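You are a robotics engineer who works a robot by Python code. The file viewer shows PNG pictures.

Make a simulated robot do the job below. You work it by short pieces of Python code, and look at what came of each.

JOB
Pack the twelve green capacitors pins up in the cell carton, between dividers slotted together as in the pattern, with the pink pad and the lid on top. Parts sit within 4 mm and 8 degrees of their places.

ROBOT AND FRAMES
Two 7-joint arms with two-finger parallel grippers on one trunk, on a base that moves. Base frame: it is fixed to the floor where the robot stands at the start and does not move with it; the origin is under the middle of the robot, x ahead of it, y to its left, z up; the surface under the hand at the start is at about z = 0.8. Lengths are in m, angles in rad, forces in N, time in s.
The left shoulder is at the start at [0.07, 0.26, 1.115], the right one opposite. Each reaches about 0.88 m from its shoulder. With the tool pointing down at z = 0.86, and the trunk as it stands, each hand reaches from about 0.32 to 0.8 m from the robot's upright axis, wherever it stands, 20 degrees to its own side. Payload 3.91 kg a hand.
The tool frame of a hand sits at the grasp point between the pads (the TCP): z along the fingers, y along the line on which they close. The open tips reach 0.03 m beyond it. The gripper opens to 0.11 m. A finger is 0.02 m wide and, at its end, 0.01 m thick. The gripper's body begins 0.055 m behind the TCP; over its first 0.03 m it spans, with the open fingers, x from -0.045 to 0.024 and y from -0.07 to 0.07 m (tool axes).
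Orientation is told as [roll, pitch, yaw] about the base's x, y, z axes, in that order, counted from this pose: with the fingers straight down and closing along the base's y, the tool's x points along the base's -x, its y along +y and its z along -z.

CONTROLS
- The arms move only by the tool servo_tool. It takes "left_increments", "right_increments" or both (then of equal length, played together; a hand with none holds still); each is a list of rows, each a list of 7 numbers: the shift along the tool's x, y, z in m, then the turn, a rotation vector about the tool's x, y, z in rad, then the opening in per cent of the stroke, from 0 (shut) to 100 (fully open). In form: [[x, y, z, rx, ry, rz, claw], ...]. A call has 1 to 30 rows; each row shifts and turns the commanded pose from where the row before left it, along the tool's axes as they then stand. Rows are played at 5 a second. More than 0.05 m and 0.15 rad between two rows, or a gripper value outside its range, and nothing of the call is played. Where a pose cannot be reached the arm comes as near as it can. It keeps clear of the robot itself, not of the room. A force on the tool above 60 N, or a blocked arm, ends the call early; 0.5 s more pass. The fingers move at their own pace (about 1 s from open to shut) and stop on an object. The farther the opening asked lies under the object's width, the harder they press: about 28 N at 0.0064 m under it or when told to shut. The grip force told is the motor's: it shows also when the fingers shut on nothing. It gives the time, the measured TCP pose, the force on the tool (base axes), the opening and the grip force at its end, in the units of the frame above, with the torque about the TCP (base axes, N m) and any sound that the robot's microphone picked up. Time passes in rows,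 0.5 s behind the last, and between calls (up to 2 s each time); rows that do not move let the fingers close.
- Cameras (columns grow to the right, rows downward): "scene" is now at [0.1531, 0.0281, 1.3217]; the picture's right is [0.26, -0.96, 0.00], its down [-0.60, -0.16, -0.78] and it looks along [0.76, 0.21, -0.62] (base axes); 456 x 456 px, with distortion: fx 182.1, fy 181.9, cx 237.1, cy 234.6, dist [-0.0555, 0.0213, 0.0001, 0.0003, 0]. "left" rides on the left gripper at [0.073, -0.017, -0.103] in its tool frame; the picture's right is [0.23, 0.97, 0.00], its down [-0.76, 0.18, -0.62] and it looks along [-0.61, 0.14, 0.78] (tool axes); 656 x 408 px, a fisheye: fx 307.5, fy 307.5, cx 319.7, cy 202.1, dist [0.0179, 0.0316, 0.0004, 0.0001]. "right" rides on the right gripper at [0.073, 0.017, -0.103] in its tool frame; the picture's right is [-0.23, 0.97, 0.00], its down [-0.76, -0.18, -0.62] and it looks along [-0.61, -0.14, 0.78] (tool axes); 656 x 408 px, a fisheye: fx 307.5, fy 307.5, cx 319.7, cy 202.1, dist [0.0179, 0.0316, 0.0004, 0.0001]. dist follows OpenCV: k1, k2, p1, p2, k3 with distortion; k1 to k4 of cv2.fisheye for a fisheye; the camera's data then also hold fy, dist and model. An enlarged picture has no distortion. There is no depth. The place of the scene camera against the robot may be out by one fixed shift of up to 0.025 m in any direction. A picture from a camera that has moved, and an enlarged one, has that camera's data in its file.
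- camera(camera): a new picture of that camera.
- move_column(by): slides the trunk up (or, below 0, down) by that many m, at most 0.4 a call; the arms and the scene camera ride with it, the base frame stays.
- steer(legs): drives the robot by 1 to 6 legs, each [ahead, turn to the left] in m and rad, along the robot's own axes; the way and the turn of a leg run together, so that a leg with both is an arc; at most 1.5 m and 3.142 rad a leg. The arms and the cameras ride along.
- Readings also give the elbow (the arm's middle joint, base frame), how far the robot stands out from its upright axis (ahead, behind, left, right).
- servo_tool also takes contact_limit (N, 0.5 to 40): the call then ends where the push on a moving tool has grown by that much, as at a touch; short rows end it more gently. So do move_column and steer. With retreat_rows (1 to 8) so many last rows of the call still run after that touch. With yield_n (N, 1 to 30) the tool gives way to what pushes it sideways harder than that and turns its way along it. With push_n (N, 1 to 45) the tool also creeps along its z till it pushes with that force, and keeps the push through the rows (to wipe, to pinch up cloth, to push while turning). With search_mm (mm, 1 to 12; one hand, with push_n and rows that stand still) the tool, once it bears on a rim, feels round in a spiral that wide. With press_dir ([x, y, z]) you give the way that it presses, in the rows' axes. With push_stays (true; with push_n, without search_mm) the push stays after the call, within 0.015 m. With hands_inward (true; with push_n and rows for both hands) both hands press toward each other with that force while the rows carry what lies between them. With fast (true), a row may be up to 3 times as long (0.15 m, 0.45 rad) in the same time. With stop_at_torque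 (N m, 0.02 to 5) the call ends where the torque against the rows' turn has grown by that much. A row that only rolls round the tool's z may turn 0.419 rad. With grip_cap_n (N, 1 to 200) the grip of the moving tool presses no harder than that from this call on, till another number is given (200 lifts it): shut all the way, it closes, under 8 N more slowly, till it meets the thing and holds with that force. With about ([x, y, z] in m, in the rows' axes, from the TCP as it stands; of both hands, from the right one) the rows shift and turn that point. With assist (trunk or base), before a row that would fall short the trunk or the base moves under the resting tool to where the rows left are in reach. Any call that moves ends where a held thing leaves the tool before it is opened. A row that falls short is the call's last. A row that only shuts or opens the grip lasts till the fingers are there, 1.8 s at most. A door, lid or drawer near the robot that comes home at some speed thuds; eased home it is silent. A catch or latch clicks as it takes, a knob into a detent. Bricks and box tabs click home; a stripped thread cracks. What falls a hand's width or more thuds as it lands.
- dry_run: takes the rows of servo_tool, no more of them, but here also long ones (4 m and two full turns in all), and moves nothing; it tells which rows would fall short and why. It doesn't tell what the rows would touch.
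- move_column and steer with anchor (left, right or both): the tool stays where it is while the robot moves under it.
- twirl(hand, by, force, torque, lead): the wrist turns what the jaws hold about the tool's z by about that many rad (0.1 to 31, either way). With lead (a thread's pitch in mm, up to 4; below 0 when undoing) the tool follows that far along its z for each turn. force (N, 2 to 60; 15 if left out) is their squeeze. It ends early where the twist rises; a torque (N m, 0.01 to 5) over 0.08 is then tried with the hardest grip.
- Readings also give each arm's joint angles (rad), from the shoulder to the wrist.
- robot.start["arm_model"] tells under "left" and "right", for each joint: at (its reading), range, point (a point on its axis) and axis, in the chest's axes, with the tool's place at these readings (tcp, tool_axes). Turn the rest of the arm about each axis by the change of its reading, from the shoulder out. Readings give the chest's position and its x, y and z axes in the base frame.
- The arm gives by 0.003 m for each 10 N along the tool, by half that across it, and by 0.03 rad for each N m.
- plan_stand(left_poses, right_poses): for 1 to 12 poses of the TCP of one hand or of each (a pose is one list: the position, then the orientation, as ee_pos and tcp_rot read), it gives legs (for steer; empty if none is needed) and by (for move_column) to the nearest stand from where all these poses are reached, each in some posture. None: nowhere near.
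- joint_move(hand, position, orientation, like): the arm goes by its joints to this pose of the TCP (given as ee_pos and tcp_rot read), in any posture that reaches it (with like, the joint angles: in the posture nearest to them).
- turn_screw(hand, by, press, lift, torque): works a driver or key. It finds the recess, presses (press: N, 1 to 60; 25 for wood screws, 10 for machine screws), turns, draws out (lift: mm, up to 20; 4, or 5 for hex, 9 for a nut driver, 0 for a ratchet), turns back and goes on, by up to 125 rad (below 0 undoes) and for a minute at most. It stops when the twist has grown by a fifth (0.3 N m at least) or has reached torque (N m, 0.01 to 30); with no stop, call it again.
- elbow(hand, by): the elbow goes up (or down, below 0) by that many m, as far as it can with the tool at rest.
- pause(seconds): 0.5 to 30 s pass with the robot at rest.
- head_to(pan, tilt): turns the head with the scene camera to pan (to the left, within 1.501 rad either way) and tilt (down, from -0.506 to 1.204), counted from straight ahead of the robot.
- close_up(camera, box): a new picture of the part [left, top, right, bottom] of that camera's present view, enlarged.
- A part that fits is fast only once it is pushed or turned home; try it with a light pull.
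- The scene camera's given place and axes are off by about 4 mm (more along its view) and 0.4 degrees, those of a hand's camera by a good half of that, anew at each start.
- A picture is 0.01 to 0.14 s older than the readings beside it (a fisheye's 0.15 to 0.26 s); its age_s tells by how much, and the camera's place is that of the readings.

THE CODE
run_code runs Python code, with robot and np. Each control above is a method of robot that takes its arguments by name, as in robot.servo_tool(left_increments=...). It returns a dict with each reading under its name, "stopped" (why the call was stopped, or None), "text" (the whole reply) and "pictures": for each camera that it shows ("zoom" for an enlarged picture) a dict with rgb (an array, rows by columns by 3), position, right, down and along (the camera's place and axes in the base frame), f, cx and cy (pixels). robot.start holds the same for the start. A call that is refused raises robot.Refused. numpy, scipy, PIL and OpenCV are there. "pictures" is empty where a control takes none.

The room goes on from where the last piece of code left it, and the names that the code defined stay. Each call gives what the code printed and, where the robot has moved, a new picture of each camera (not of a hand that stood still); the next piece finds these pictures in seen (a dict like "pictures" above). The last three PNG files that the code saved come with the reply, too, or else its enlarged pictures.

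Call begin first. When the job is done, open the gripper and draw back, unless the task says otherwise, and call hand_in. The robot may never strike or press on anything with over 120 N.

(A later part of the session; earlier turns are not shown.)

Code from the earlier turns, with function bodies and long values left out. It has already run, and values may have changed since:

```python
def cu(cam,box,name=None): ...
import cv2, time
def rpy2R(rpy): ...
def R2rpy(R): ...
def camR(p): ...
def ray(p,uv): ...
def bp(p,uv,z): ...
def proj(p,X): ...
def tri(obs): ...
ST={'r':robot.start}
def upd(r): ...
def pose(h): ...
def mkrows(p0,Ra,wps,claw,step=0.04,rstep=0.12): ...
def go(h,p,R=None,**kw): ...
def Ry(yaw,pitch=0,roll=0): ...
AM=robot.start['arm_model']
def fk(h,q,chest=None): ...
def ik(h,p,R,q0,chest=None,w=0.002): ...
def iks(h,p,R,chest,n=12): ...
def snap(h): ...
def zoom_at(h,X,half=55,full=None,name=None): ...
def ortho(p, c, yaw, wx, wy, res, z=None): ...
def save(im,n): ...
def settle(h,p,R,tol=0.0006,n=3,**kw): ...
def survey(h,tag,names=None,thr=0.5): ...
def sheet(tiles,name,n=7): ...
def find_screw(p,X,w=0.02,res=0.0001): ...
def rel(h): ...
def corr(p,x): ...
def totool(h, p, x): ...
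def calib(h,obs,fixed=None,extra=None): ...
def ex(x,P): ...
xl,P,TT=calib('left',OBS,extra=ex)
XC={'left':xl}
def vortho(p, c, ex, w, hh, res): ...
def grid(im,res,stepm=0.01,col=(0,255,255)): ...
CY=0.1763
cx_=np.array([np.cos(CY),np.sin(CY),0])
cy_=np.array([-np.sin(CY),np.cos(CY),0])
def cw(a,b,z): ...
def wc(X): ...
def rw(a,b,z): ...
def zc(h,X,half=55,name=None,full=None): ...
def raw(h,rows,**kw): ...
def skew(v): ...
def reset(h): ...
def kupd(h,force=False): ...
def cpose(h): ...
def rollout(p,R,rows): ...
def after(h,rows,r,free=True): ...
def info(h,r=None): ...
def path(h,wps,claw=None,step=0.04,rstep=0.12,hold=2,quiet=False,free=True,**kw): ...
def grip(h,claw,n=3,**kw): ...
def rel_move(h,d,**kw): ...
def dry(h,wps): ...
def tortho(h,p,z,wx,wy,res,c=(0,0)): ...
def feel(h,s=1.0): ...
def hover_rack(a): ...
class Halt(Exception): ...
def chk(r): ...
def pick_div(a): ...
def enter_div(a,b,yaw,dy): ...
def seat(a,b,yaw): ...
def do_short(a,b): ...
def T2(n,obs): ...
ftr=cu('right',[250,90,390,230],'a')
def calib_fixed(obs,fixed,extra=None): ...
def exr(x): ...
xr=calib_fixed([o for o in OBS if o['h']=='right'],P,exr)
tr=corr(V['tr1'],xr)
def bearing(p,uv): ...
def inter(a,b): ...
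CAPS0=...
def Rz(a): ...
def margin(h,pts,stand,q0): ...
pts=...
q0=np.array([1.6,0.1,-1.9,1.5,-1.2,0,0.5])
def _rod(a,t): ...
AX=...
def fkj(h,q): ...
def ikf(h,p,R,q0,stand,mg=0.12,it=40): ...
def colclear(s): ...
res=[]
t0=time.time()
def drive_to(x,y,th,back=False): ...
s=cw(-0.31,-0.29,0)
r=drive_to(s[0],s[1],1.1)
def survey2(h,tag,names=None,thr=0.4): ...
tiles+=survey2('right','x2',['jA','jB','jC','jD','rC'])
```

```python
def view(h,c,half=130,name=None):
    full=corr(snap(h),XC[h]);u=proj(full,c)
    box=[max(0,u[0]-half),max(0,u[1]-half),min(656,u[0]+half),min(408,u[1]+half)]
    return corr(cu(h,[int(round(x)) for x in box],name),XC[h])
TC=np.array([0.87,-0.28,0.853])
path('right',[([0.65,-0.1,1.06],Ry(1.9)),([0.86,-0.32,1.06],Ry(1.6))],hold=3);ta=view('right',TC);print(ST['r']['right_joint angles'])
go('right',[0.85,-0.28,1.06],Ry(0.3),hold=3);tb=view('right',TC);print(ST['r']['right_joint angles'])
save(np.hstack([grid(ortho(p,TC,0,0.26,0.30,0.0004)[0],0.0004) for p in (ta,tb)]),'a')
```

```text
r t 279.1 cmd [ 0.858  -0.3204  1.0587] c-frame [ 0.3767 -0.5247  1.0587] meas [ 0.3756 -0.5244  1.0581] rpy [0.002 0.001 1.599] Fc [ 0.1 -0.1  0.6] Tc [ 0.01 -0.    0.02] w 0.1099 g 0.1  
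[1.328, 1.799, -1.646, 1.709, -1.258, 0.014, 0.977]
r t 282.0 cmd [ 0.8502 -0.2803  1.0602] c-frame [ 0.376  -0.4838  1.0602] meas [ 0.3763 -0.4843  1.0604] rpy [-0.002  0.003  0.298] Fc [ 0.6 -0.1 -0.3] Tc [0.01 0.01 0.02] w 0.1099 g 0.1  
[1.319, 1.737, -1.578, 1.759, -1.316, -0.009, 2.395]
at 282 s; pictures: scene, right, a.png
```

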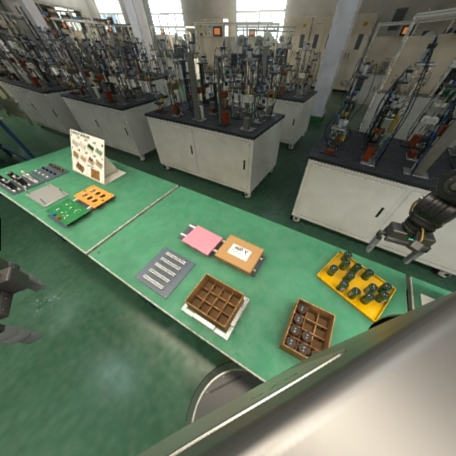

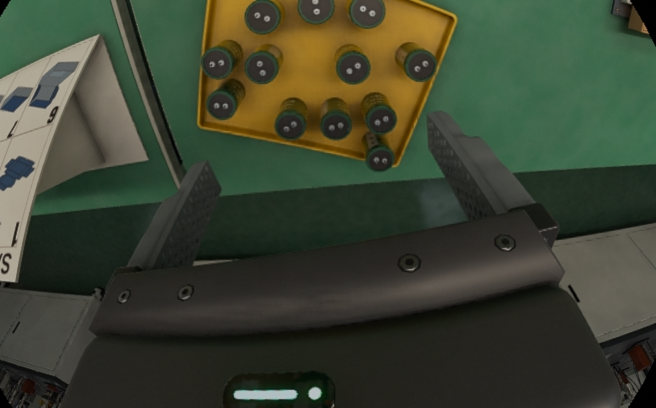

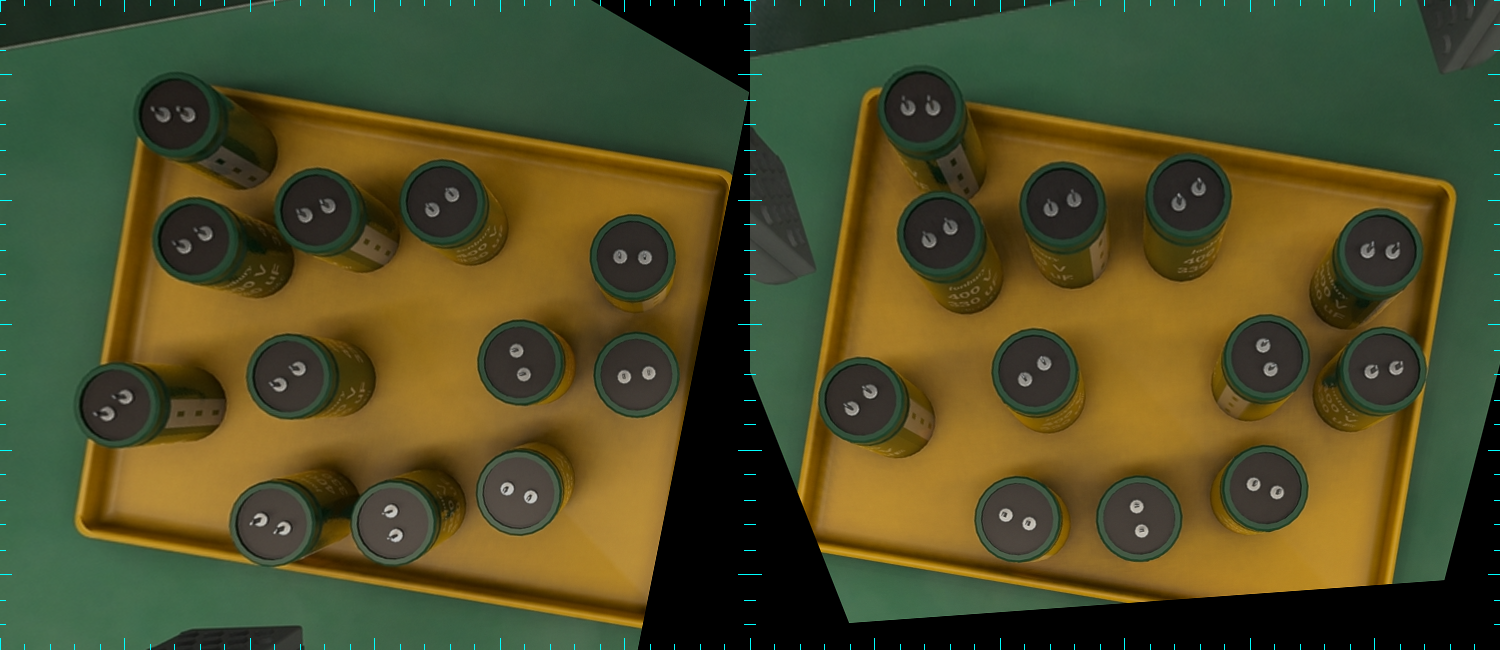

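```python
def find_cap(p,X,w=0.05,res=0.0002):
    im,inv=ortho(p,X,0,w,w,res);f=im.astype(np.float32)+5
    gr=np.clip((f[...,1]-f[...,0])/(f[...,1]+f[...,0]),-0.05,0.2).astype(np.float32)
    n=88;yy,xx=np.mgrid[-n:n+1,-n:n+1];rr=np.hypot(xx,yy)*res
    T=np.zeros_like(rr,np.float32);a=(rr>0.0115)&(rr<0.0143);b=(rr>0.0143)&(rr<0.0166);T[a]=-1/a.sum();T[b]=1/b.sum()
    m=cv2.matchTemplate(gr,T,cv2.TM_CCORR);_,mx,_,(c,r)=cv2.minMaxLoc(m);c+=n;r+=n
    g=f.mean(2);k=(np.hypot(*np.mgrid[-12:13,-12:13])<=11.5).astype(np.float32);gs=cv2.filter2D(g,-1,k/k.sum())
    best=None
    for an in np.radians(np.arange(0,180,1.5)):
        dr,dc=-0.005*np.cos(an)/res,-0.005*np.sin(an)/res
        s=cv2.getRectSubPix(gs,(17,17),(float(c+dc),float(r+dr)))+cv2.getRectSubPix(gs,(17,17),(float(c-dc),float(r-dr)))
        _,v,_,(i,j)=cv2.minMaxLoc(s)
        if best is None or v>best[0]: best=(v,an,c+i-8,r+j-8)
    _,an,c2,r2=best
    v=im.copy();cv2.circle(v,(c,r),int(0.0143/res),(255,0,0),1)
    cv2.line(v,(int(c2-60*np.sin(an)),int(r2-60*np.cos(an))),(int(c2+60*np.sin(an)),int(r2+60*np.cos(an))),(255,255,0),1)
    return dict(X=inv(c,r),Xp=inv(c2,r2),an=an,mx=mx,v=v)
go('right',[0.88,-0.24,1.06],Ry(3.0),hold=3);tc=view('right',TC);print(ST['r']['right_joint angles'])
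go('right',[0.86,-0.30,1.06],Ry(4.4),hold=3);td=view('right',TC);print(ST['r']['right_joint angles'])
CAPS=[];tiles=[]
for i,c in enumerate(CAPS0):
    obs=[];ans=[]
    for p in (ta,tb,tc,td):
        d=find_cap(p,[c[0],c[1],0.853])
        if d['mx']>0.08: obs.append((p,proj(p,d['X'])));ans.append(d['an']);tiles.append(cv2.resize(d['v'],(125,125),interpolation=cv2.INTER_AREA))
    X,e=tri(obs);an=np.angle(np.exp(2j*np.array(ans)).mean())/2
    CAPS.append(dict(X=X,an=an,obs=obs));print(i,X,np.degrees(ans).round(0),[(1000*(bp(p,u,0.853)-X))[:2].round(1).tolist() for p,u in obs])
sheet(tiles,'a',12)
```

```text
r t 287.3 cmd [ 0.88   -0.2405  1.06  ] c-frame [ 0.4124 -0.4499  1.06  ] meas [ 0.4122 -0.4511  1.0601] rpy [0.003 0.    3.002] Fc [-0.6 -0.4 -0.6] Tc [ 0.03 -0.04  0.01] w 0.1099 g 0.0  
[1.138, 1.607, -1.358, 1.604, -1.353, 0.007, -0.333]
r t 290.4 cmd [ 0.8603 -0.3     1.0601] c-frame [ 0.3825 -0.505   1.0601] meas [ 0.3835 -0.5051  1.0604] rpy [ 0.     0.    -1.884] Fc [-0.1 -0.3  0.1] Tc [-0.01 -0.02  0.01] w 0.1099 g 0.1  
[1.037, 1.77, -1.384, 1.723, -1.222, 0.051, -1.758]
0 [ 0.9557 -0.1992  0.8521] [90. 90. 90.] [[-1.6, -1.3], [0.8, 0.7], [0.2, -0.5]]
1 [ 0.9054 -0.2069  0.8518] [122. 122. 122. 135.] [[-1.5, -1.5], [0.7, 0.8], [0.5, -0.6], [-0.1, -0.2]]
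2 [ 0.9172 -0.2559  0.8518] [112. 112. 111. 111.] [[-1.7, -1.2], [0.7, 0.8], [0.3, -0.4], [0.1, 0.0]]
3 [ 0.9205 -0.3063  0.8521] [128. 128. 128. 128.] [[-1.6, -0.8], [0.6, 1.0], [0.2, -0.2], [0.2, 0.0]]
4 [ 0.8983 -0.3827  0.8526] [88. 88. 88. 88.] [[-1.4, -0.4], [0.8, 1.0], [0.3, -0.2], [0.1, -0.2]]
5 [ 0.839  -0.1755  0.8522] [134. 134. 134. 134.] [[-1.1, -1.4], [0.9, 0.8], [0.5, -0.4], [0.1, -0.4]]
6 [ 0.8505 -0.2448  0.8518] [130. 130. 130. 130.] [[-1.2, -1.3], [0.8, 0.9], [0.6, -0.5], [0.2, -0.0]]
7 [ 0.8561 -0.3377  0.8524] [16. 16. 16. 16.] [[-1.2, -0.6], [0.8, 1.2], [0.3, -0.2], [0.1, -0.0]]
8 [ 0.8511 -0.3843  0.8527] [99. 99. 99. 99.] [[-1.2, -0.4], [0.8, 1.0], [0.3, -0.2], [0.1, -0.2]]
9 [ 0.7912 -0.238   0.852 ] [69. 69. 69. 70.] [[-0.7, -1.3], [0.9, 0.9], [0.5, -0.3], [0.3, -0.1]]
10 [ 0.7916 -0.2867  0.8524] [12. 12. 10. 12.] [[-0.7, -1.0], [0.9, 1.0], [0.3, -0.2], [0.1, 0.0]]
11 [ 0.8039 -0.337   0.8527] [70. 70. 70. 70.] [[-0.8, -0.7], [0.8, 1.1], [0.2, -0.3], [-0.0, -0.0]]
at 290 s; pictures: scene, right, a.png
```

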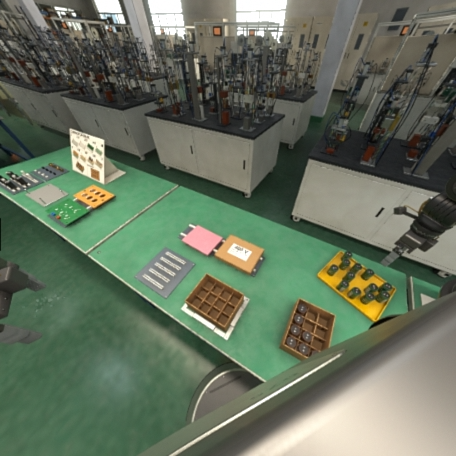

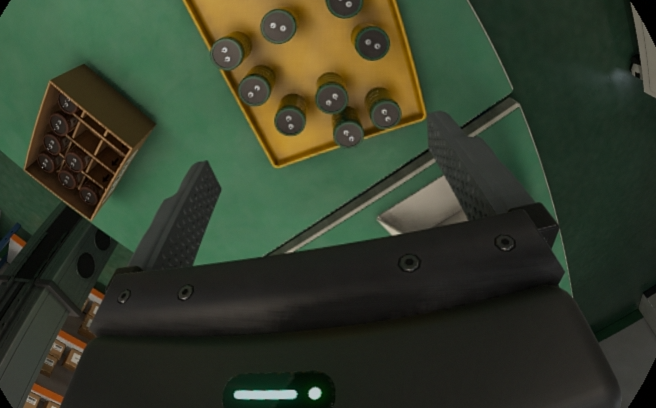

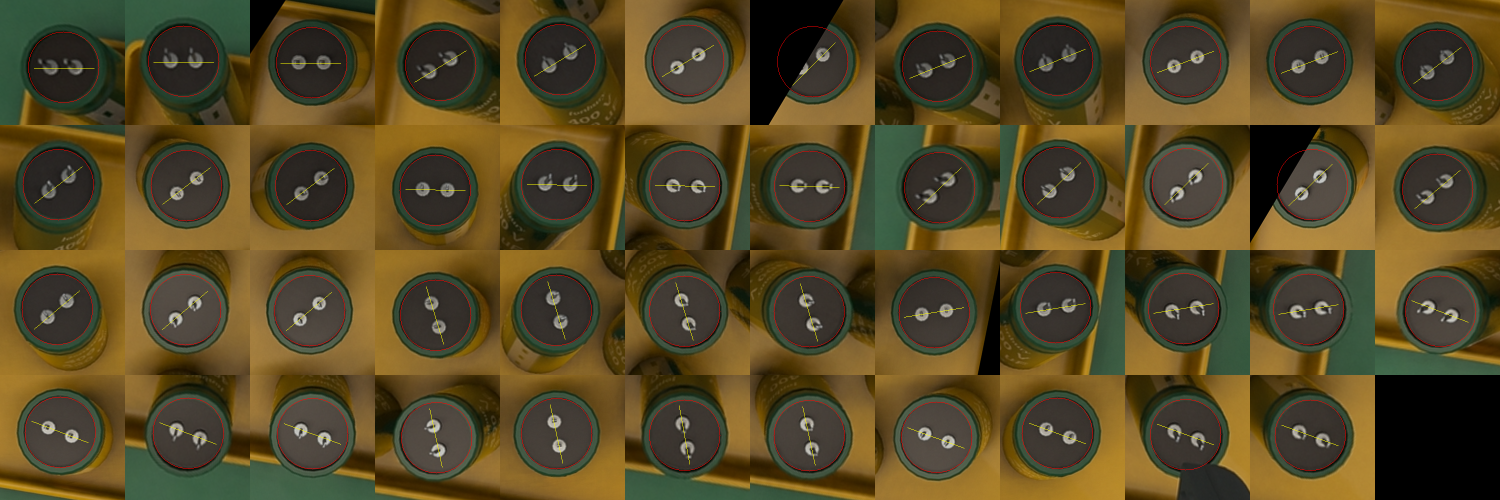

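```python
q=totool('right',ftr,xr)
def bpx(q,uv,x):
    d=ray(q,uv);o=q['position'];return o+d*((x-o[0])/d[:,0])[:,None]
print(bpx(q,[(205,262),(191,383),(137,403),(120,520),(92,645),(390,243),(415,344),(434,346),(476,540),(484,640)],0.0098))
CAPS[1]['an']=np.radians(122);CAPS[1]['X'],_=tri(CAPS[1]['obs'][:3])
strips=[]
for i,c in enumerate(CAPS):
    az=np.radians(np.arange(0,360,2));zz=np.linspace(0.843,0.812,30)
    A,Z=np.meshgrid(az+c['an'],zz);X=np.stack([c['X'][0]+0.0175*np.cos(A),c['X'][1]+0.0175*np.sin(A),Z],-1)
    best=np.zeros(A.shape);out=np.zeros(A.shape+(3,),np.uint8)
    for p in (ta,tb,tc,td,tr):
        v=np.array(p['position'])-X;v/=np.linalg.norm(v,axis=-1,keepdims=True);w=v[...,0]*np.cos(A)+v[...,1]*np.sin(A)
        u=proj(p,X.reshape(-1,3)).reshape(A.shape+(2,)).astype(np.float32);im=cv2.remap(p['rgb'],u[...,0],u[...,1],cv2.INTER_LINEAR)
        m=(w>best)&(im.sum(2)>0);out[m]=im[m];best[m]=w[m]
    out=cv2.resize(out,None,fx=3,fy=2);out=np.clip(out*1.8,0,255).astype(np.uint8);cv2.putText(out,str(i),(2,20),0,0.7,(255,255,0),2);strips.append(out)
sheet(strips,'a',2)
```

```text
[[ 0.0098 -0.0089  0.0265]
 [ 0.0098 -0.0085  0.0031]
 [ 0.0098 -0.0135  0.0015]
 [ 0.0098 -0.013  -0.0157]
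 [ 0.0098 -0.0133 -0.0301]
 [ 0.0098  0.0106  0.0222]
 [ 0.0098  0.0121  0.0022]
 [ 0.0098  0.0137  0.0013]
 [ 0.0098  0.015  -0.0259]
 [ 0.0098  0.0147 -0.0362]]
at 290 s; pictures: a.png
```

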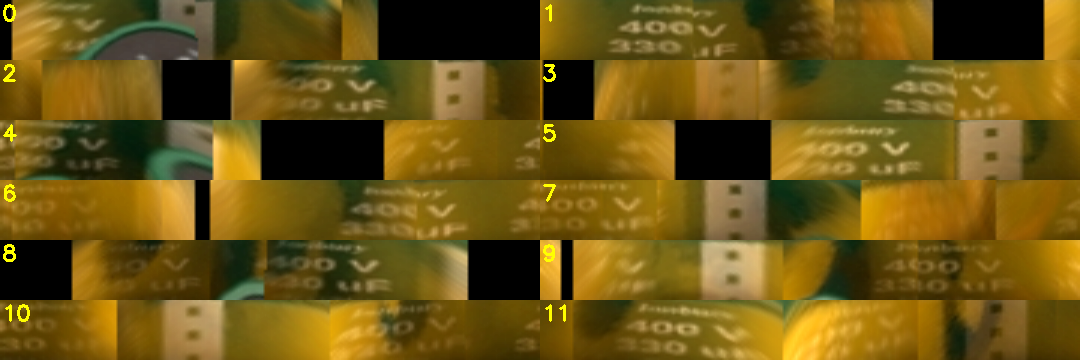

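```python
for i,c in enumerate(CAPS): c['phi']=c['an']+(np.pi if i in (1,2,5,8,11) else 0)
def clear(i,psi,left,w=0.043):
    u=np.array([-np.sin(psi),np.cos(psi)]);v=np.array([np.cos(psi),np.sin(psi)]);m=0.03
    for j in left:
        if j==i: continue
        d=(CAPS[j]['X']-CAPS[i]['X'])[:2];a=abs(d@u);b=abs(d@v)
        da=max(0,a-(w/2+0.0105),w/2-a);db=max(0,b-0.01)
        m=min(m,np.hypot(da,db)-0.0175)
    return m
AA={-1:-0.0438,0:0.,1:0.0438};BB=[0.0648,0.021,-0.021,-0.0648]
SEQ=[(0,0),(0,1),(0,2),(0,3),(-1,1),(1,1),(-1,2),(1,2),(-1,0),(1,0),(-1,3),(1,3)]
def options(k,i,left,pt):
    if k<4: pl=[CY+1.5*np.pi]
    elif k<8: pl=[CY+np.pi,CY+2*np.pi]
    else: pl=np.arange(2.4,5.6,0.1)
    best=None
    for ps in pl:
        pk=(ps-(pt-CAPS[i]['phi'])+0.0)%(2*np.pi)
        if pk>5.2: continue
        c=clear(i,pk,left);s=min(c,0.008)-0.0002*abs(ps-pk)
        if best is None or s>best[0]: best=(s,c,pk,ps)
    return best
import functools
for pt in (CY+np.pi/2,CY-np.pi/2):
    @functools.lru_cache(None)
    def solve(left):
        if not left: return (1,0,())
        k=12-len(left);best=(-1,0,())
        for i in left:
            o=options(k,i,left,pt)
            if o is None or o[1]<0.002: continue
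            s,t,pl=solve(tuple(j for j in left if j!=i));cand=(round(min(s,o[1],0.008),4),t+o[0],((i,o[2],o[3],o[1]),)+pl)
            if cand[:2]>best[:2]: best=cand
        return best
    b=solve(tuple(range(12)));print(pt,b[0]);print(np.array(b[2]).round(3))
    if pt>0: PLAN_A=b[2]
    else: PLAN_B=b[2]
```

```text
1.7470963267948965 0.008
[[ 2.     5.092  4.889  0.018]
 [ 3.     2.225  4.889  0.021]
 [ 6.     2.278  4.889  0.017]
 [ 9.     4.352  4.889  0.018]
 [ 0.     3.142  3.318  0.025]
 [ 1.     0.559  3.318  0.025]
 [ 4.     3.115  3.318  0.018]
 [ 5.     3.901  3.318  0.03 ]
 [ 7.     3.941  5.4    0.009]
 [11.     5.025  2.4    0.028]
 [ 8.     2.381  2.4    0.03 ]
 [10.     0.856  2.4    0.03 ]]
-1.3944963267948967 0.0023
[[ 2.     1.95   4.889  0.018]
 [ 9.     1.211  4.889  0.009]
 [ 5.     2.33   4.889  0.03 ]
 [10.     0.203  4.889  0.002]
 [ 0.     0.     3.318  0.025]
 [11.     2.801  3.318  0.022]
 [ 1.     3.7    3.318  0.03 ]
 [ 7.     5.     3.318  0.016]
 [ 4.     0.156  3.5    0.023]
 [ 3.     2.878  2.4    0.03 ]
 [ 6.     2.931  2.4    0.03 ]
 [ 8.     0.039  3.2    0.03 ]]
at 290 s; pictures: none, as the robot has not moved
```

```python
PLAN=PLAN_A;PT=CY+np.pi/2;H='right'
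YAW={'right':4.4}
def turn_to(h,pts,psi,**kw):
    # move through pts while the yaw runs to psi (no wrap-around)
    p0,_=cpose(h);y0=YAW[h];pts=[p0]+[np.array(p,float) for p in pts]
    L=np.r_[0,np.cumsum([np.linalg.norm(b-a)+1e-6 for a,b in zip(pts[:-1],pts[1:])])]
    n=int(max(len(pts)-1,np.ceil(abs(psi-y0)/1.0)));ss=np.unique(np.r_[L,np.linspace(0,L[-1],n+1)].round(7))[1:]
    wps=[(np.array([np.interp(s,L,[p[k] for p in pts]) for k in range(3)]),Ry(y0+(psi-y0)*s/L[-1])) for s in ss]
    r=path(h,wps,**kw);YAW[h]=psi;return r
def cap_in_tool(zt,name=None):
    p=cu(H,[235,60,405,230]);q=totool(H,p,XC[H]);d=find_cap(q,[0,0,zt],w=0.054)
    if name: save(np.hstack([cv2.resize(p['rgb'],(540,540),interpolation=cv2.INTER_AREA),cv2.resize(d['v'],(540,540))]),name)
    print('cap in tool',d['X'],d['Xp'],round(np.degrees(d['an']),1),round(d['mx'],3));return d
ZT=0.8523
def hover_cap(k):
    i,pk,ps,_=PLAN[k];X=CAPS[i]['X']
    p,_=cpose(H);mid=[[0.66,-0.10,1.0]] if p[0]<0.6 else []
    chk(turn_to(H,mid+[[X[0],X[1],0.98]],pk,claw=42,quiet=True))
    chk(go(H,[X[0],X[1],0.93],Ry(pk),quiet=True))
    chk(go(H,[X[0],X[1],ZT+0.042],Ry(pk),step=0.02,hold=3))
    return cap_in_tool(cpose(H)[0][2]-ZT,'a')
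d=hover_cap(0);print(ST['r']['right_joint angles'])
```

```text
r t 294.7 cmd [ 0.9171 -0.2563  0.8946] c-frame [ 0.4461 -0.4719  0.8946] meas [ 0.4454 -0.4733  0.8958] rpy [ 0.002 -0.005 -1.191] Fc [-1.2 -0.3 -0.2] Tc [ 0.02 -0.    0.03] w 0.046 g 0.0  
cap in tool [0.0019 0.0009 0.0423] [0.0017 0.0007 0.0423] 0.0 0.185
[0.782, 1.365, -1.471, 1.159, -0.885, 0.112, -2.594]
at 295 s; pictures: scene, right, a.png
```

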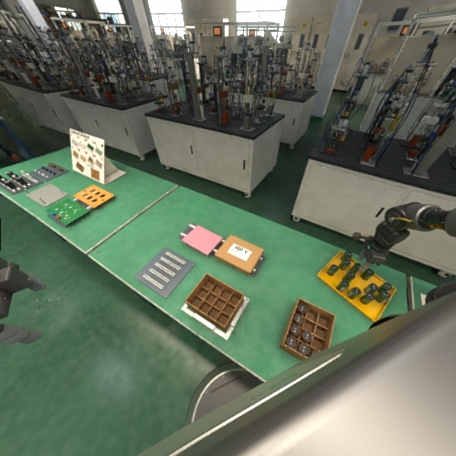

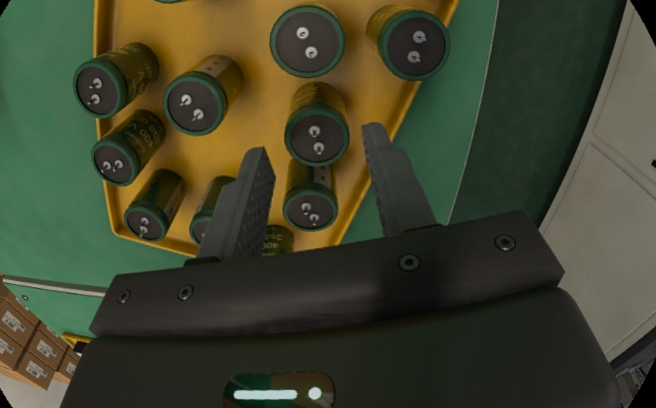

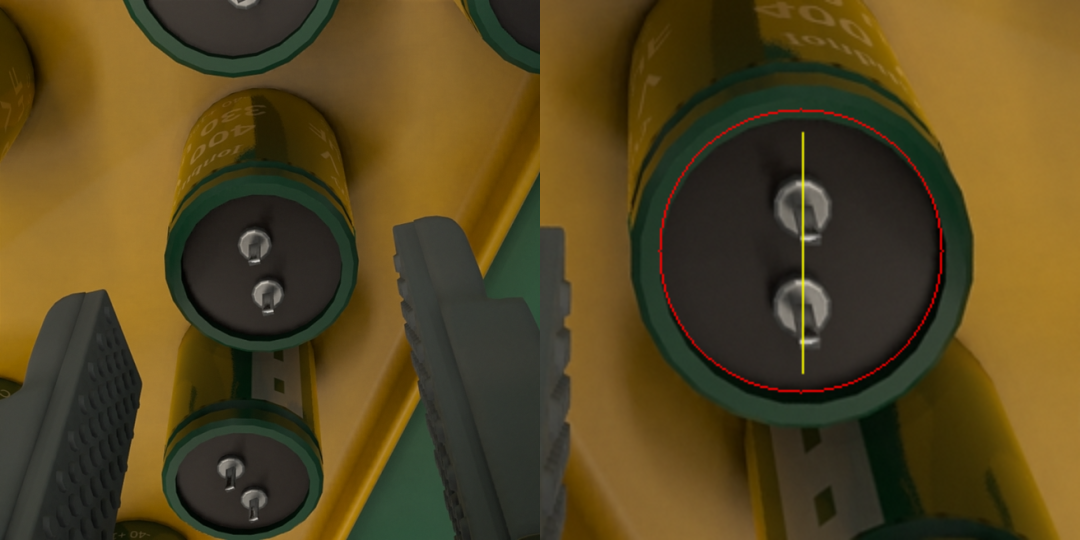

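```python
HELD={}
def grab(k,d,ov):
    i,pk,ps,_=PLAN[k];p,R=cpose(H);off=np.array([d['Xp'][0]-0.0006,d['Xp'][1],0])
    if np.linalg.norm(off)>0.004 or d['mx']<0.08: raise Halt('cap off')
    t=p+R@off;t[2]=ZT-ov+0.03
    chk(path(H,[([t[0],t[1],p[2]-0.004],Ry(pk)),(t,Ry(pk))],step=0.006,contact_limit=4,quiet=True))
    r=grip(H,0,n=6,grip_cap_n=22)
    if not 0.031<r['right_width']<0.037: raise Halt('width')
    chk(go(H,t+[0,0,0.02],Ry(pk),step=0.007,quiet=True,hold=0,free=False))
    chk(go(H,[t[0],t[1],0.99],Ry(pk),step=0.025,hold=3))
    d=cap_in_tool(0.03-ov,'a');HELD.update(d=d,ov=ov)
    return d
d=grab(0,d,0.010)
```

```text
r t 298.2 cmd [ 0.9174 -0.2549  0.8724] c-frame [ 0.4467 -0.4706  0.8724] meas [ 0.4475 -0.4707  0.8726] rpy [ 0.     0.    -1.192] Fc [0.2 0.4 1.2] Tc [-0.02  0.    0.  ] w 0.0339 g 20.8  
r t 300.8 cmd [ 0.9175 -0.2548  0.9904] c-frame [ 0.4467 -0.4706  0.9904] meas [ 0.4475 -0.4701  0.9923] rpy [ 0.     0.    -1.192] Fc [-0.2 -0.3 -0.5] Tc [0.01 0.03 0.  ] w 0.0339 g 21.8  
cap in tool [0.0007 0.0005 0.02  ] [0.0003 0.0003 0.02  ] 0.0 0.18
at 301 s; pictures: scene, right, a.png
```

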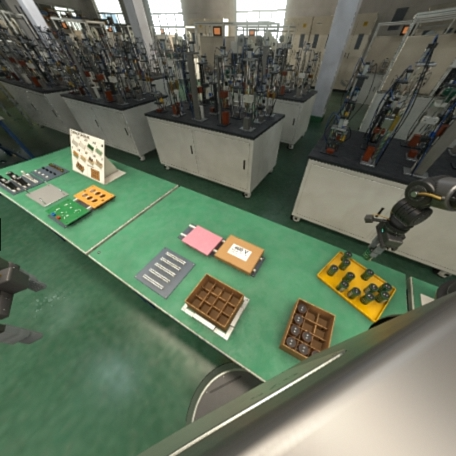

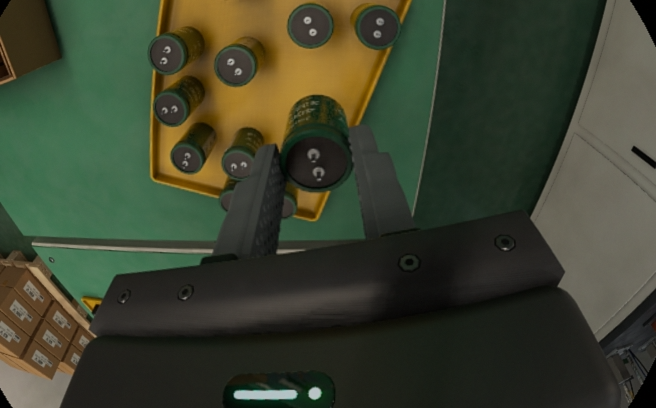

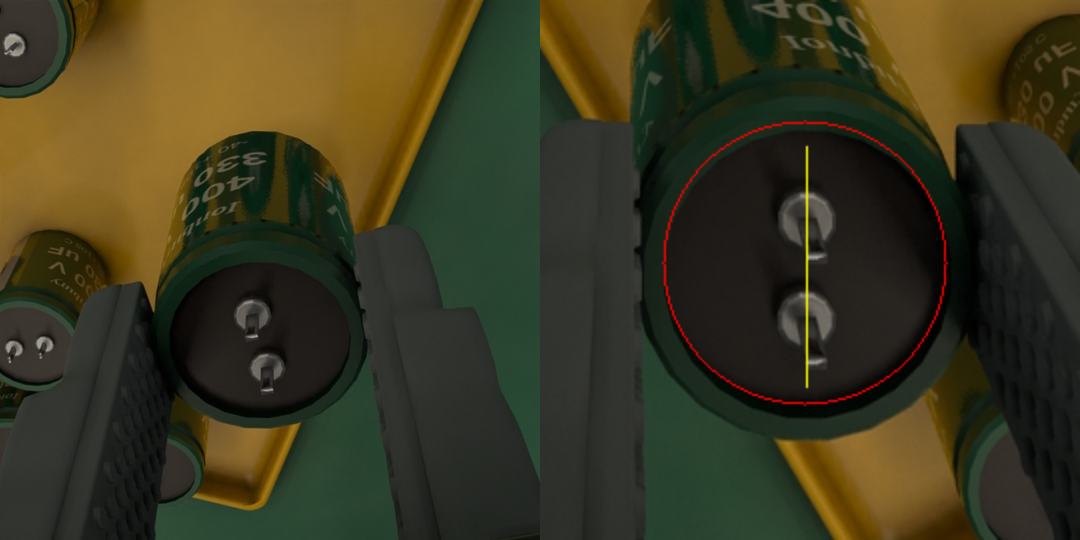

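```python
def cmdcam(h,p):
    q=totool(h,p,XC[h]);a,B=cpose(h);q=dict(q);q['position']=a+B@q['position']
    for k in ('right','down','along'): q[k]=B@q[k]
    return q
def gridview(h,name,z=0.839,box=[120,0,540,260]):
    q=cmdcam(h,cu(h,box));res=0.00025
    im=ortho(q,cw(0,0,z),CY,0.15,0.2,res)[0];im=np.clip(im*1.5,0,255).astype(np.uint8)
    v=grid(im,res)
    for a in (-0.021,0.021): v[int(300-a/res-.5),::4]=(0,255,255)
    for b in (-0.042,0,0.042): v[::4,int(400-b/res-.5)]=(0,255,255)
    if name: save(v,name)
    return im
def cell_target(k):
    i,pk,ps,_=PLAN[k];a,b=AA[SEQ[k][0]],BB[SEQ[k][1]];d=HELD['d']
    R=Ry(ps);pin=R@np.array([np.cos(d['an']),np.sin(d['an']),0]);e=(PT-np.arctan2(pin[1],pin[0])+np.pi/2)%np.pi-np.pi/2
    ps=ps+e;R=Ry(ps)
    return cw(a,b,0)-R@np.array([d['Xp'][0]-0.0004,0,0]),ps,e
def hover_cell(k):
    t,ps,e=cell_target(k);print('pin correction',np.degrees(e));ov=HELD['ov']
    chk(turn_to(H,[[0.66,-0.10,1.0],t+[0,0,0.985]],ps,quiet=True,step=0.03,rstep=0.1))
    chk(go(H,t+[0,0,0.96],Ry(ps),quiet=True))
    chk(go(H,t+[0,0,0.839+0.007+0.08-ov],Ry(ps),step=0.006,contact_limit=3,hold=3))
    gridview(H,'b')
hover_cell(0);print(ST['r']['right_joint angles'])
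```

```text
pin correction -1.2722218725854067e-14
r t 309.9 cmd [0.3839 0.1943 0.9158] c-frame [0.0002 0.0652 0.9158] meas [0.0008 0.0658 0.9151] rpy [-0.007  0.002 -1.398] Fc [ 0.4 -0.5 -0.8] Tc [-0.02  0.01 -0.01] w 0.0339 g 21.0  
[1.347, 0.024, -1.972, 1.412, -1.133, -0.155, -0.817]
at 310 s; pictures: scene, right, b.png
```

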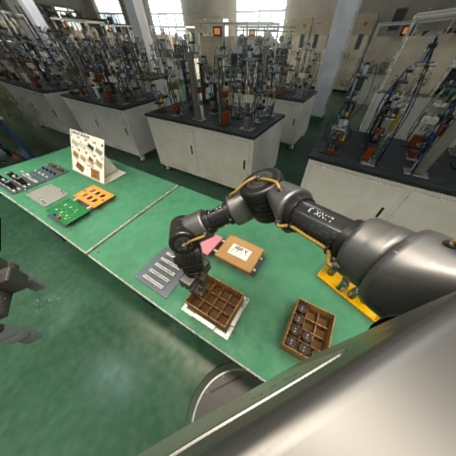

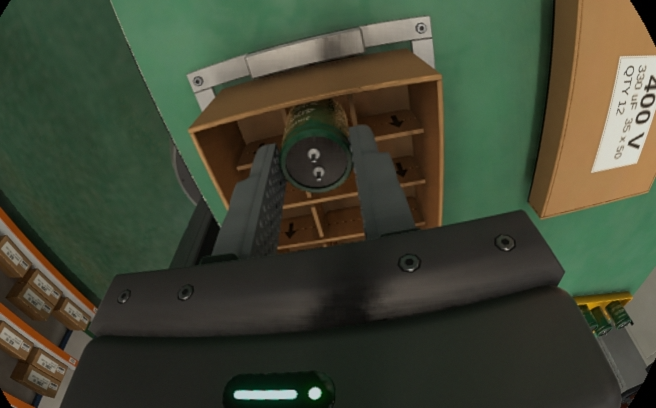

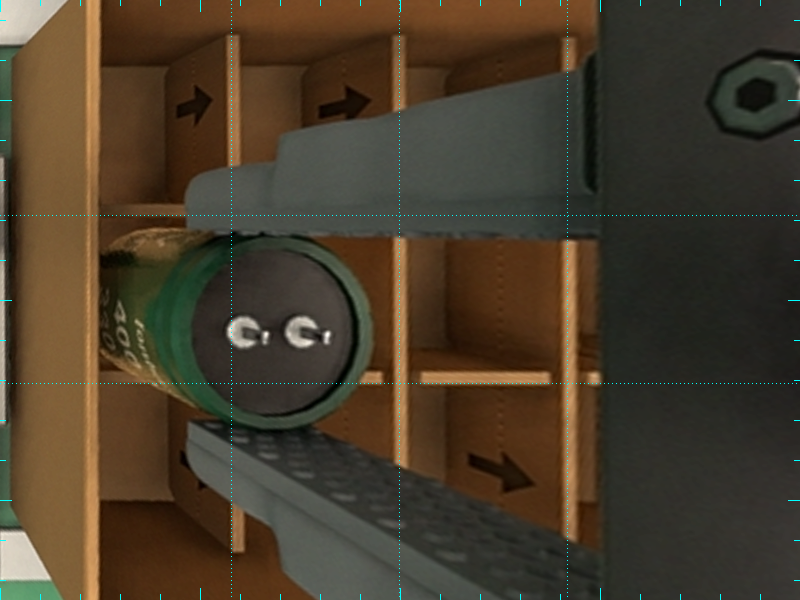

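```python
def grid_off(im,res=0.00025):
    f=im.astype(np.float32);o=np.clip(f[...,0]-f[...,2]*0.5,0,None)*(f[...,0]>f[...,1]*1.12)
    def prof(o,lines,c0,rng):
        k=cv2.blur(o,(5,9));up=np.roll(k,12,0);dn=np.roll(k,-12,0)
        r=np.clip(k-np.maximum(up,dn),0,None)*(np.minimum(up,dn)>0)
        r=r[:,rng[0]:rng[1]].mean(1);sh=np.arange(-14,14.1,0.5)
        s=np.array([sum(np.interp(c0-l/res-.5+d,np.arange(len(r)),r) for l in lines) for d in sh])
        w=np.clip(s-0.6*s.max(),0,None);return -(w@sh)/w.sum()*res,s.max()
    a,qa=prof(o,(-0.021,0.021),300,(70,730));b,qb=prof(o.T.copy(),(-0.042,0,0.042),400,(50,550))
    return a,b,qa,qb
def align(name='b'):
    im=gridview(H,name);a,b,qa,qb=grid_off(im);print('grid offset mm',round(a*1e3,2),round(b*1e3,2),'q',round(qa,1),round(qb,1))
    if qa<2: a=0
    if qb<2: b=0
    return a*cx_+b*cy_
def lower(k,off,ztip=None):
    t,ps,e=cell_target(k);t=t+off;ov=HELD['ov'];z0=cpose(H)[0][2]
    if np.linalg.norm(off)>0.003: raise Halt('offset')
    if ztip is None:
        chk(path(H,[(t+[0,0,z0],Ry(ps)),(t+[0,0,0.853+0.036-ov],Ry(ps))],step=0.004,contact_limit=3,free=False,hold=0))
        r=go(H,t+[0,0,0.853+0.026-ov],Ry(ps),step=0.0015,contact_limit=2.5,free=False)
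    else:
        chk(path(H,[(t+[0,0,z0],Ry(ps)),(t+[0,0,ztip+0.03],Ry(ps))],step=0.004,contact_limit=3,free=False))
off=align();lower(0,off)
cu(H,[220,40,420,240],'a');
```

```text
grid offset mm 1.44 -0.3 q 19.5 70.5
r t 312.7 cmd [0.3852 0.1939 0.879 ] c-frame [0.0014 0.0646 0.879 ] meas [0.0018 0.0648 0.8797] rpy [ 0.007 -0.002 -1.4  ] Fc [ 0.6 -0.8 -0.1] Tc [-0.01 -0.03  0.01] w 0.0339 g 21.0  
r t 314.5 cmd [0.3852 0.1939 0.8718] c-frame [0.0014 0.0646 0.8718] meas [0.0015 0.0644 0.8718] rpy [ 0.004 -0.004 -1.399] Fc [-0.3  0.1  0.6] Tc [-0.01  0.02  0.  ] w 0.0339 g 21.1 STOP stopped in row 7 (right hand): the force on the tool changed by as much as was asked; the commanded pose now lies on the row's line, as far along as the tool got
at 315 s; pictures: scene, right, b.png, a.png
```

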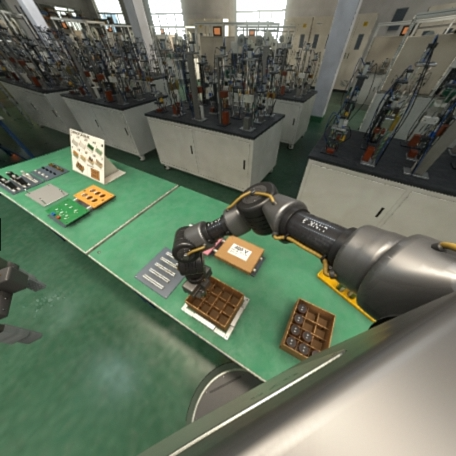

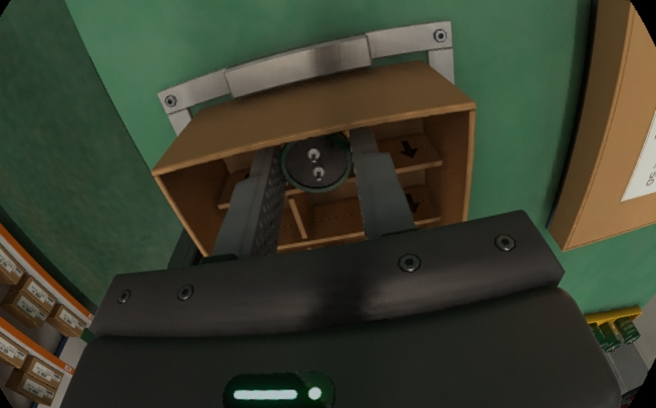

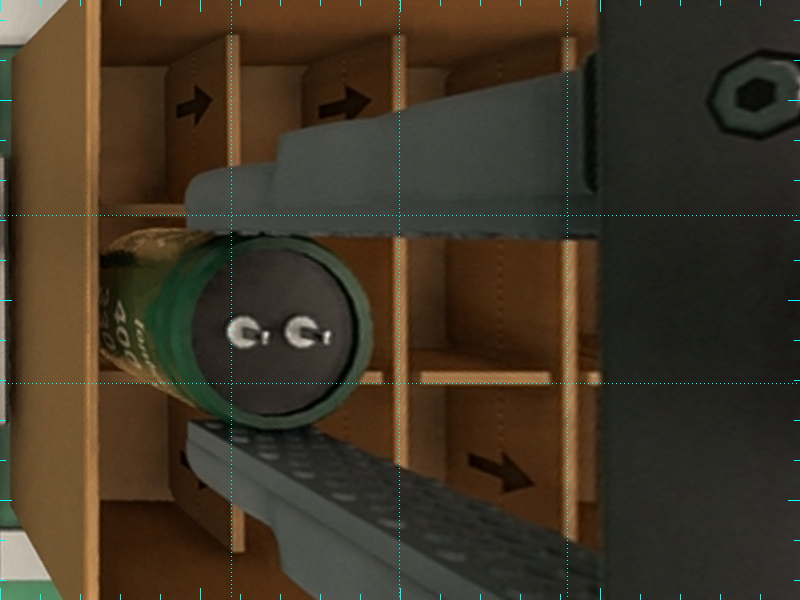

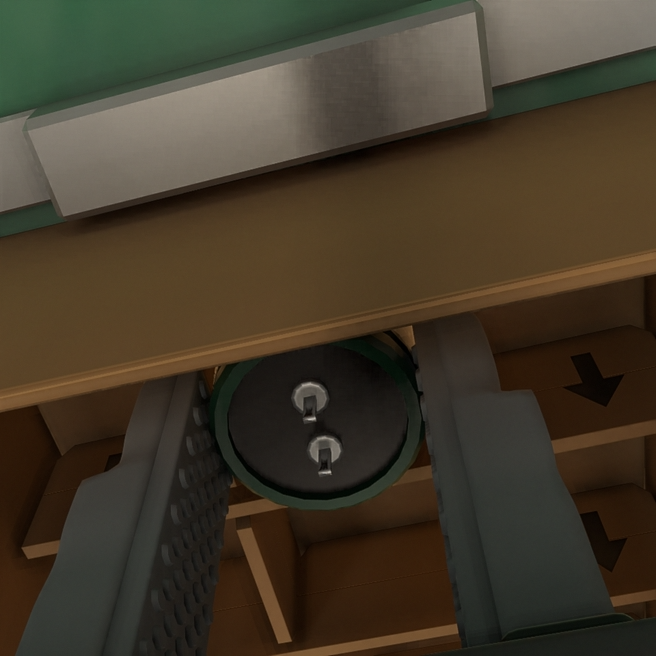

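```python
DONE=[]
def release(k,claw=39):
    grip(H,claw,n=4)
    p,R=cpose(H)
    chk(go(H,[p[0],p[1],max(p[2]+0.012,0.905)],R,step=0.008,quiet=True,hold=0,free=False))
    chk(go(H,[p[0],p[1],0.985],R,step=0.03,quiet=True,claw=60,hold=3))
    DONE.append(k)
def check(name='c',z=0.8525):
    q=cmdcam(H,cu(H,[140,0,500,240]));res=0.00025
    im=np.clip(ortho(q,cw(0,0,0.839),CY,0.15,0.2,res)[0]*1.5,0,255).astype(np.uint8);a,b,qa,qb=grid_off(im)
    if qa<2:a=0
    if qb<2:b=0
    v=grid(np.clip(ortho(q,cw(a,b,z),CY,0.15,0.2,res)[0]*1.5,0,255).astype(np.uint8),res);out=[]
    for k in DONE:
        X=cw(AA[SEQ[k][0]]+a,BB[SEQ[k][1]]+b,z);d=find_cap(q,X,w=0.046)
        cv2.circle(v,(int(400-BB[SEQ[k][1]]/res),int(300-AA[SEQ[k][0]]/res)),70,(0,255,255),1)
        if d['mx']>0.1: out.append((SEQ[k],((wc(d['Xp'])-wc(X))[:2]*1000).round(1).tolist(),round(float(np.degrees(d['an']-PT)),0)))
    print('grid',round(a*1e3,1),round(b*1e3,1),out);save(v,name)
release(0);check()
```

```text
r t 315.7 cmd [0.3852 0.1939 0.8718] c-frame [0.0014 0.0646 0.8718] meas [0.0013 0.0655 0.8708] rpy [ 0.007 -0.004 -1.398] Fc [ 0.2 -0.2  0.7] Tc [-0.02 -0.02  0.02] w 0.0427 g 0.1  
grid 0.7 -0.1 [((0, 0), [0.6, -0.8], 0.0)]
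at 318 s; pictures: scene, right, c.png
```

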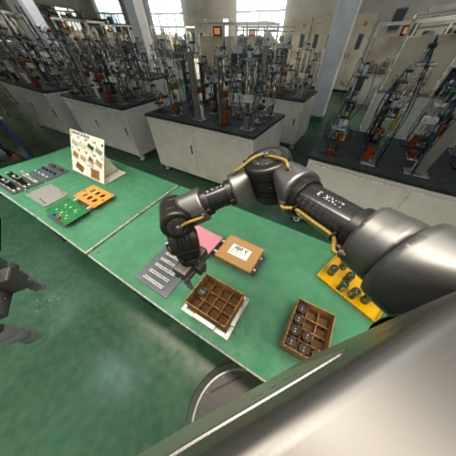

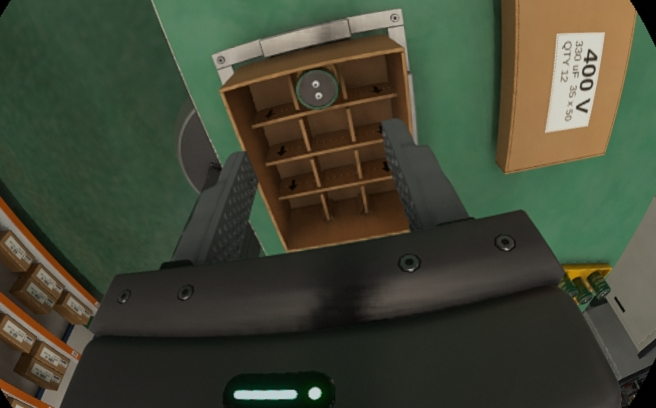

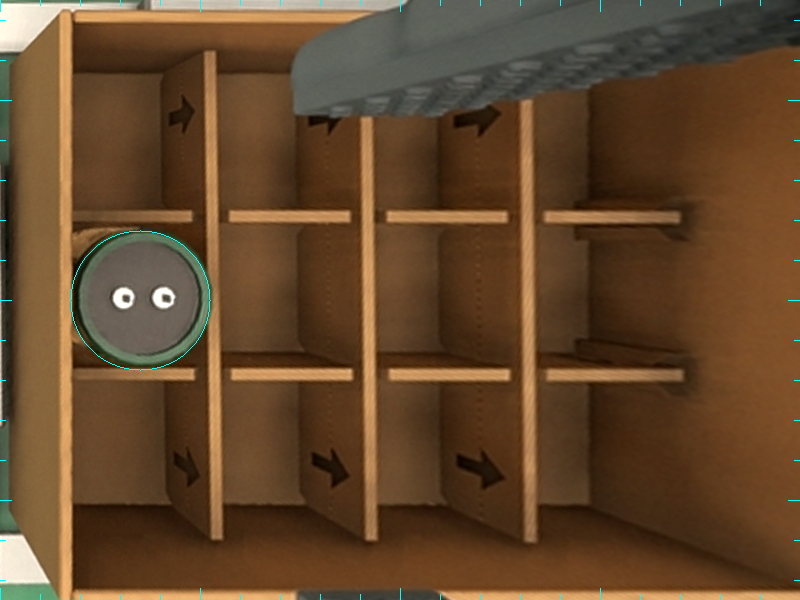

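```python
def do_cap(k,ov=0.010,ztip=None):
    d=hover_cap(k);grab(k,d,ov);hover_cell(k);off=align();lower(k,off,ztip)
    if ztip is None and cpose(H)[0][2]>0.853+0.033-ov: raise Halt('not down')
    release(k);check()
do_cap(1)
```

```text
r t 326.5 cmd [ 0.92   -0.3061  0.8944] c-frame [ 0.4403 -0.5215  0.8944] meas [ 0.4393 -0.5207  0.8945] rpy [0.003 0.001 2.227] Fc [ 0.2  0.3 -0.2] Tc [ 0.02 -0.03 -0.01] w 0.0463 g 0.0  
cap in tool [0.0013 0.0013 0.0421] [0.0011 0.0015 0.0421] 0.0 0.158
r t 330.1 cmd [ 0.9194 -0.3073  0.8722] c-frame [ 0.4394 -0.5226  0.8722] meas [ 0.4406 -0.5225  0.8716] rpy [0.003 0.001 2.227] Fc [-0.  -0.6  0.4] Tc [-0.02  0.02 -0.03] w 0.0338 g 20.6  
r t 332.7 cmd [ 0.9194 -0.3075  0.9898] c-frame [ 0.4395 -0.5228  0.9898] meas [ 0.4404 -0.5234  0.9892] rpy [0.005 0.001 2.227] Fc [ 0.   0.2 -1.1] Tc [0.02 0.03 0.  ] w 0.0338 g 21.2  
cap in tool [-0.0003  0.0003  0.02  ] [-0.0005  0.0003  0.02  ] 0.0 0.142
pin correction -1.2722218725854067e-14
r t 342.6 cmd [0.3913 0.1519 0.9157] c-frame [0.0001 0.0221 0.9157] meas [0.0005 0.0228 0.9151] rpy [-0.004 -0.005 -1.388] Fc [ 0.2 -0.1 -0.4] Tc [0.   0.02 0.01] w 0.0338 g 20.9  
grid offset mm 1.86 0.79 q 26.5 74.9
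r t 345.3 cmd [0.393  0.1528 0.879 ] c-frame [0.0019 0.0227 0.879 ] meas [0.0012 0.0205 0.8784] rpy [-0.004 -0.004 -1.391] Fc [-0.3 -0.8  0.7] Tc [ 0.02  0.01 -0.03] w 0.0338 g 21.3  
r t 347.6 cmd [0.393  0.1528 0.8696] c-frame [0.0019 0.0227 0.8696] meas [0.0006 0.0222 0.8696] rpy [-0.004 -0.004 -1.391] Fc [ 0.7 -1.3  0.3] Tc [-0.03  0.02  0.  ] w 0.0338 g 20.8 STOP stopped in row 9 (right hand): the force on the tool changed by as much as was asked; the commanded pose now lies on the row's line, as far along as the tool got 
r t 348.9 cmd [0.393  0.1528 0.8696] c-frame [0.0019 0.0227 0.8696] meas [0.0006 0.0224 0.8694] rpy [-0.004 -0.005 -1.391] Fc [-0.9  0.3  0. ] Tc [-0.03  0.01 -0.02] w 0.0429 g 0.0  
grid 2.0 1.3 [((0, 0), [0.9, -1.1], -1.0), ((0, 1), [0.0, 0.7], -1.0)]
at 352 s; pictures: scene, right, a.png, b.png, c.png
```

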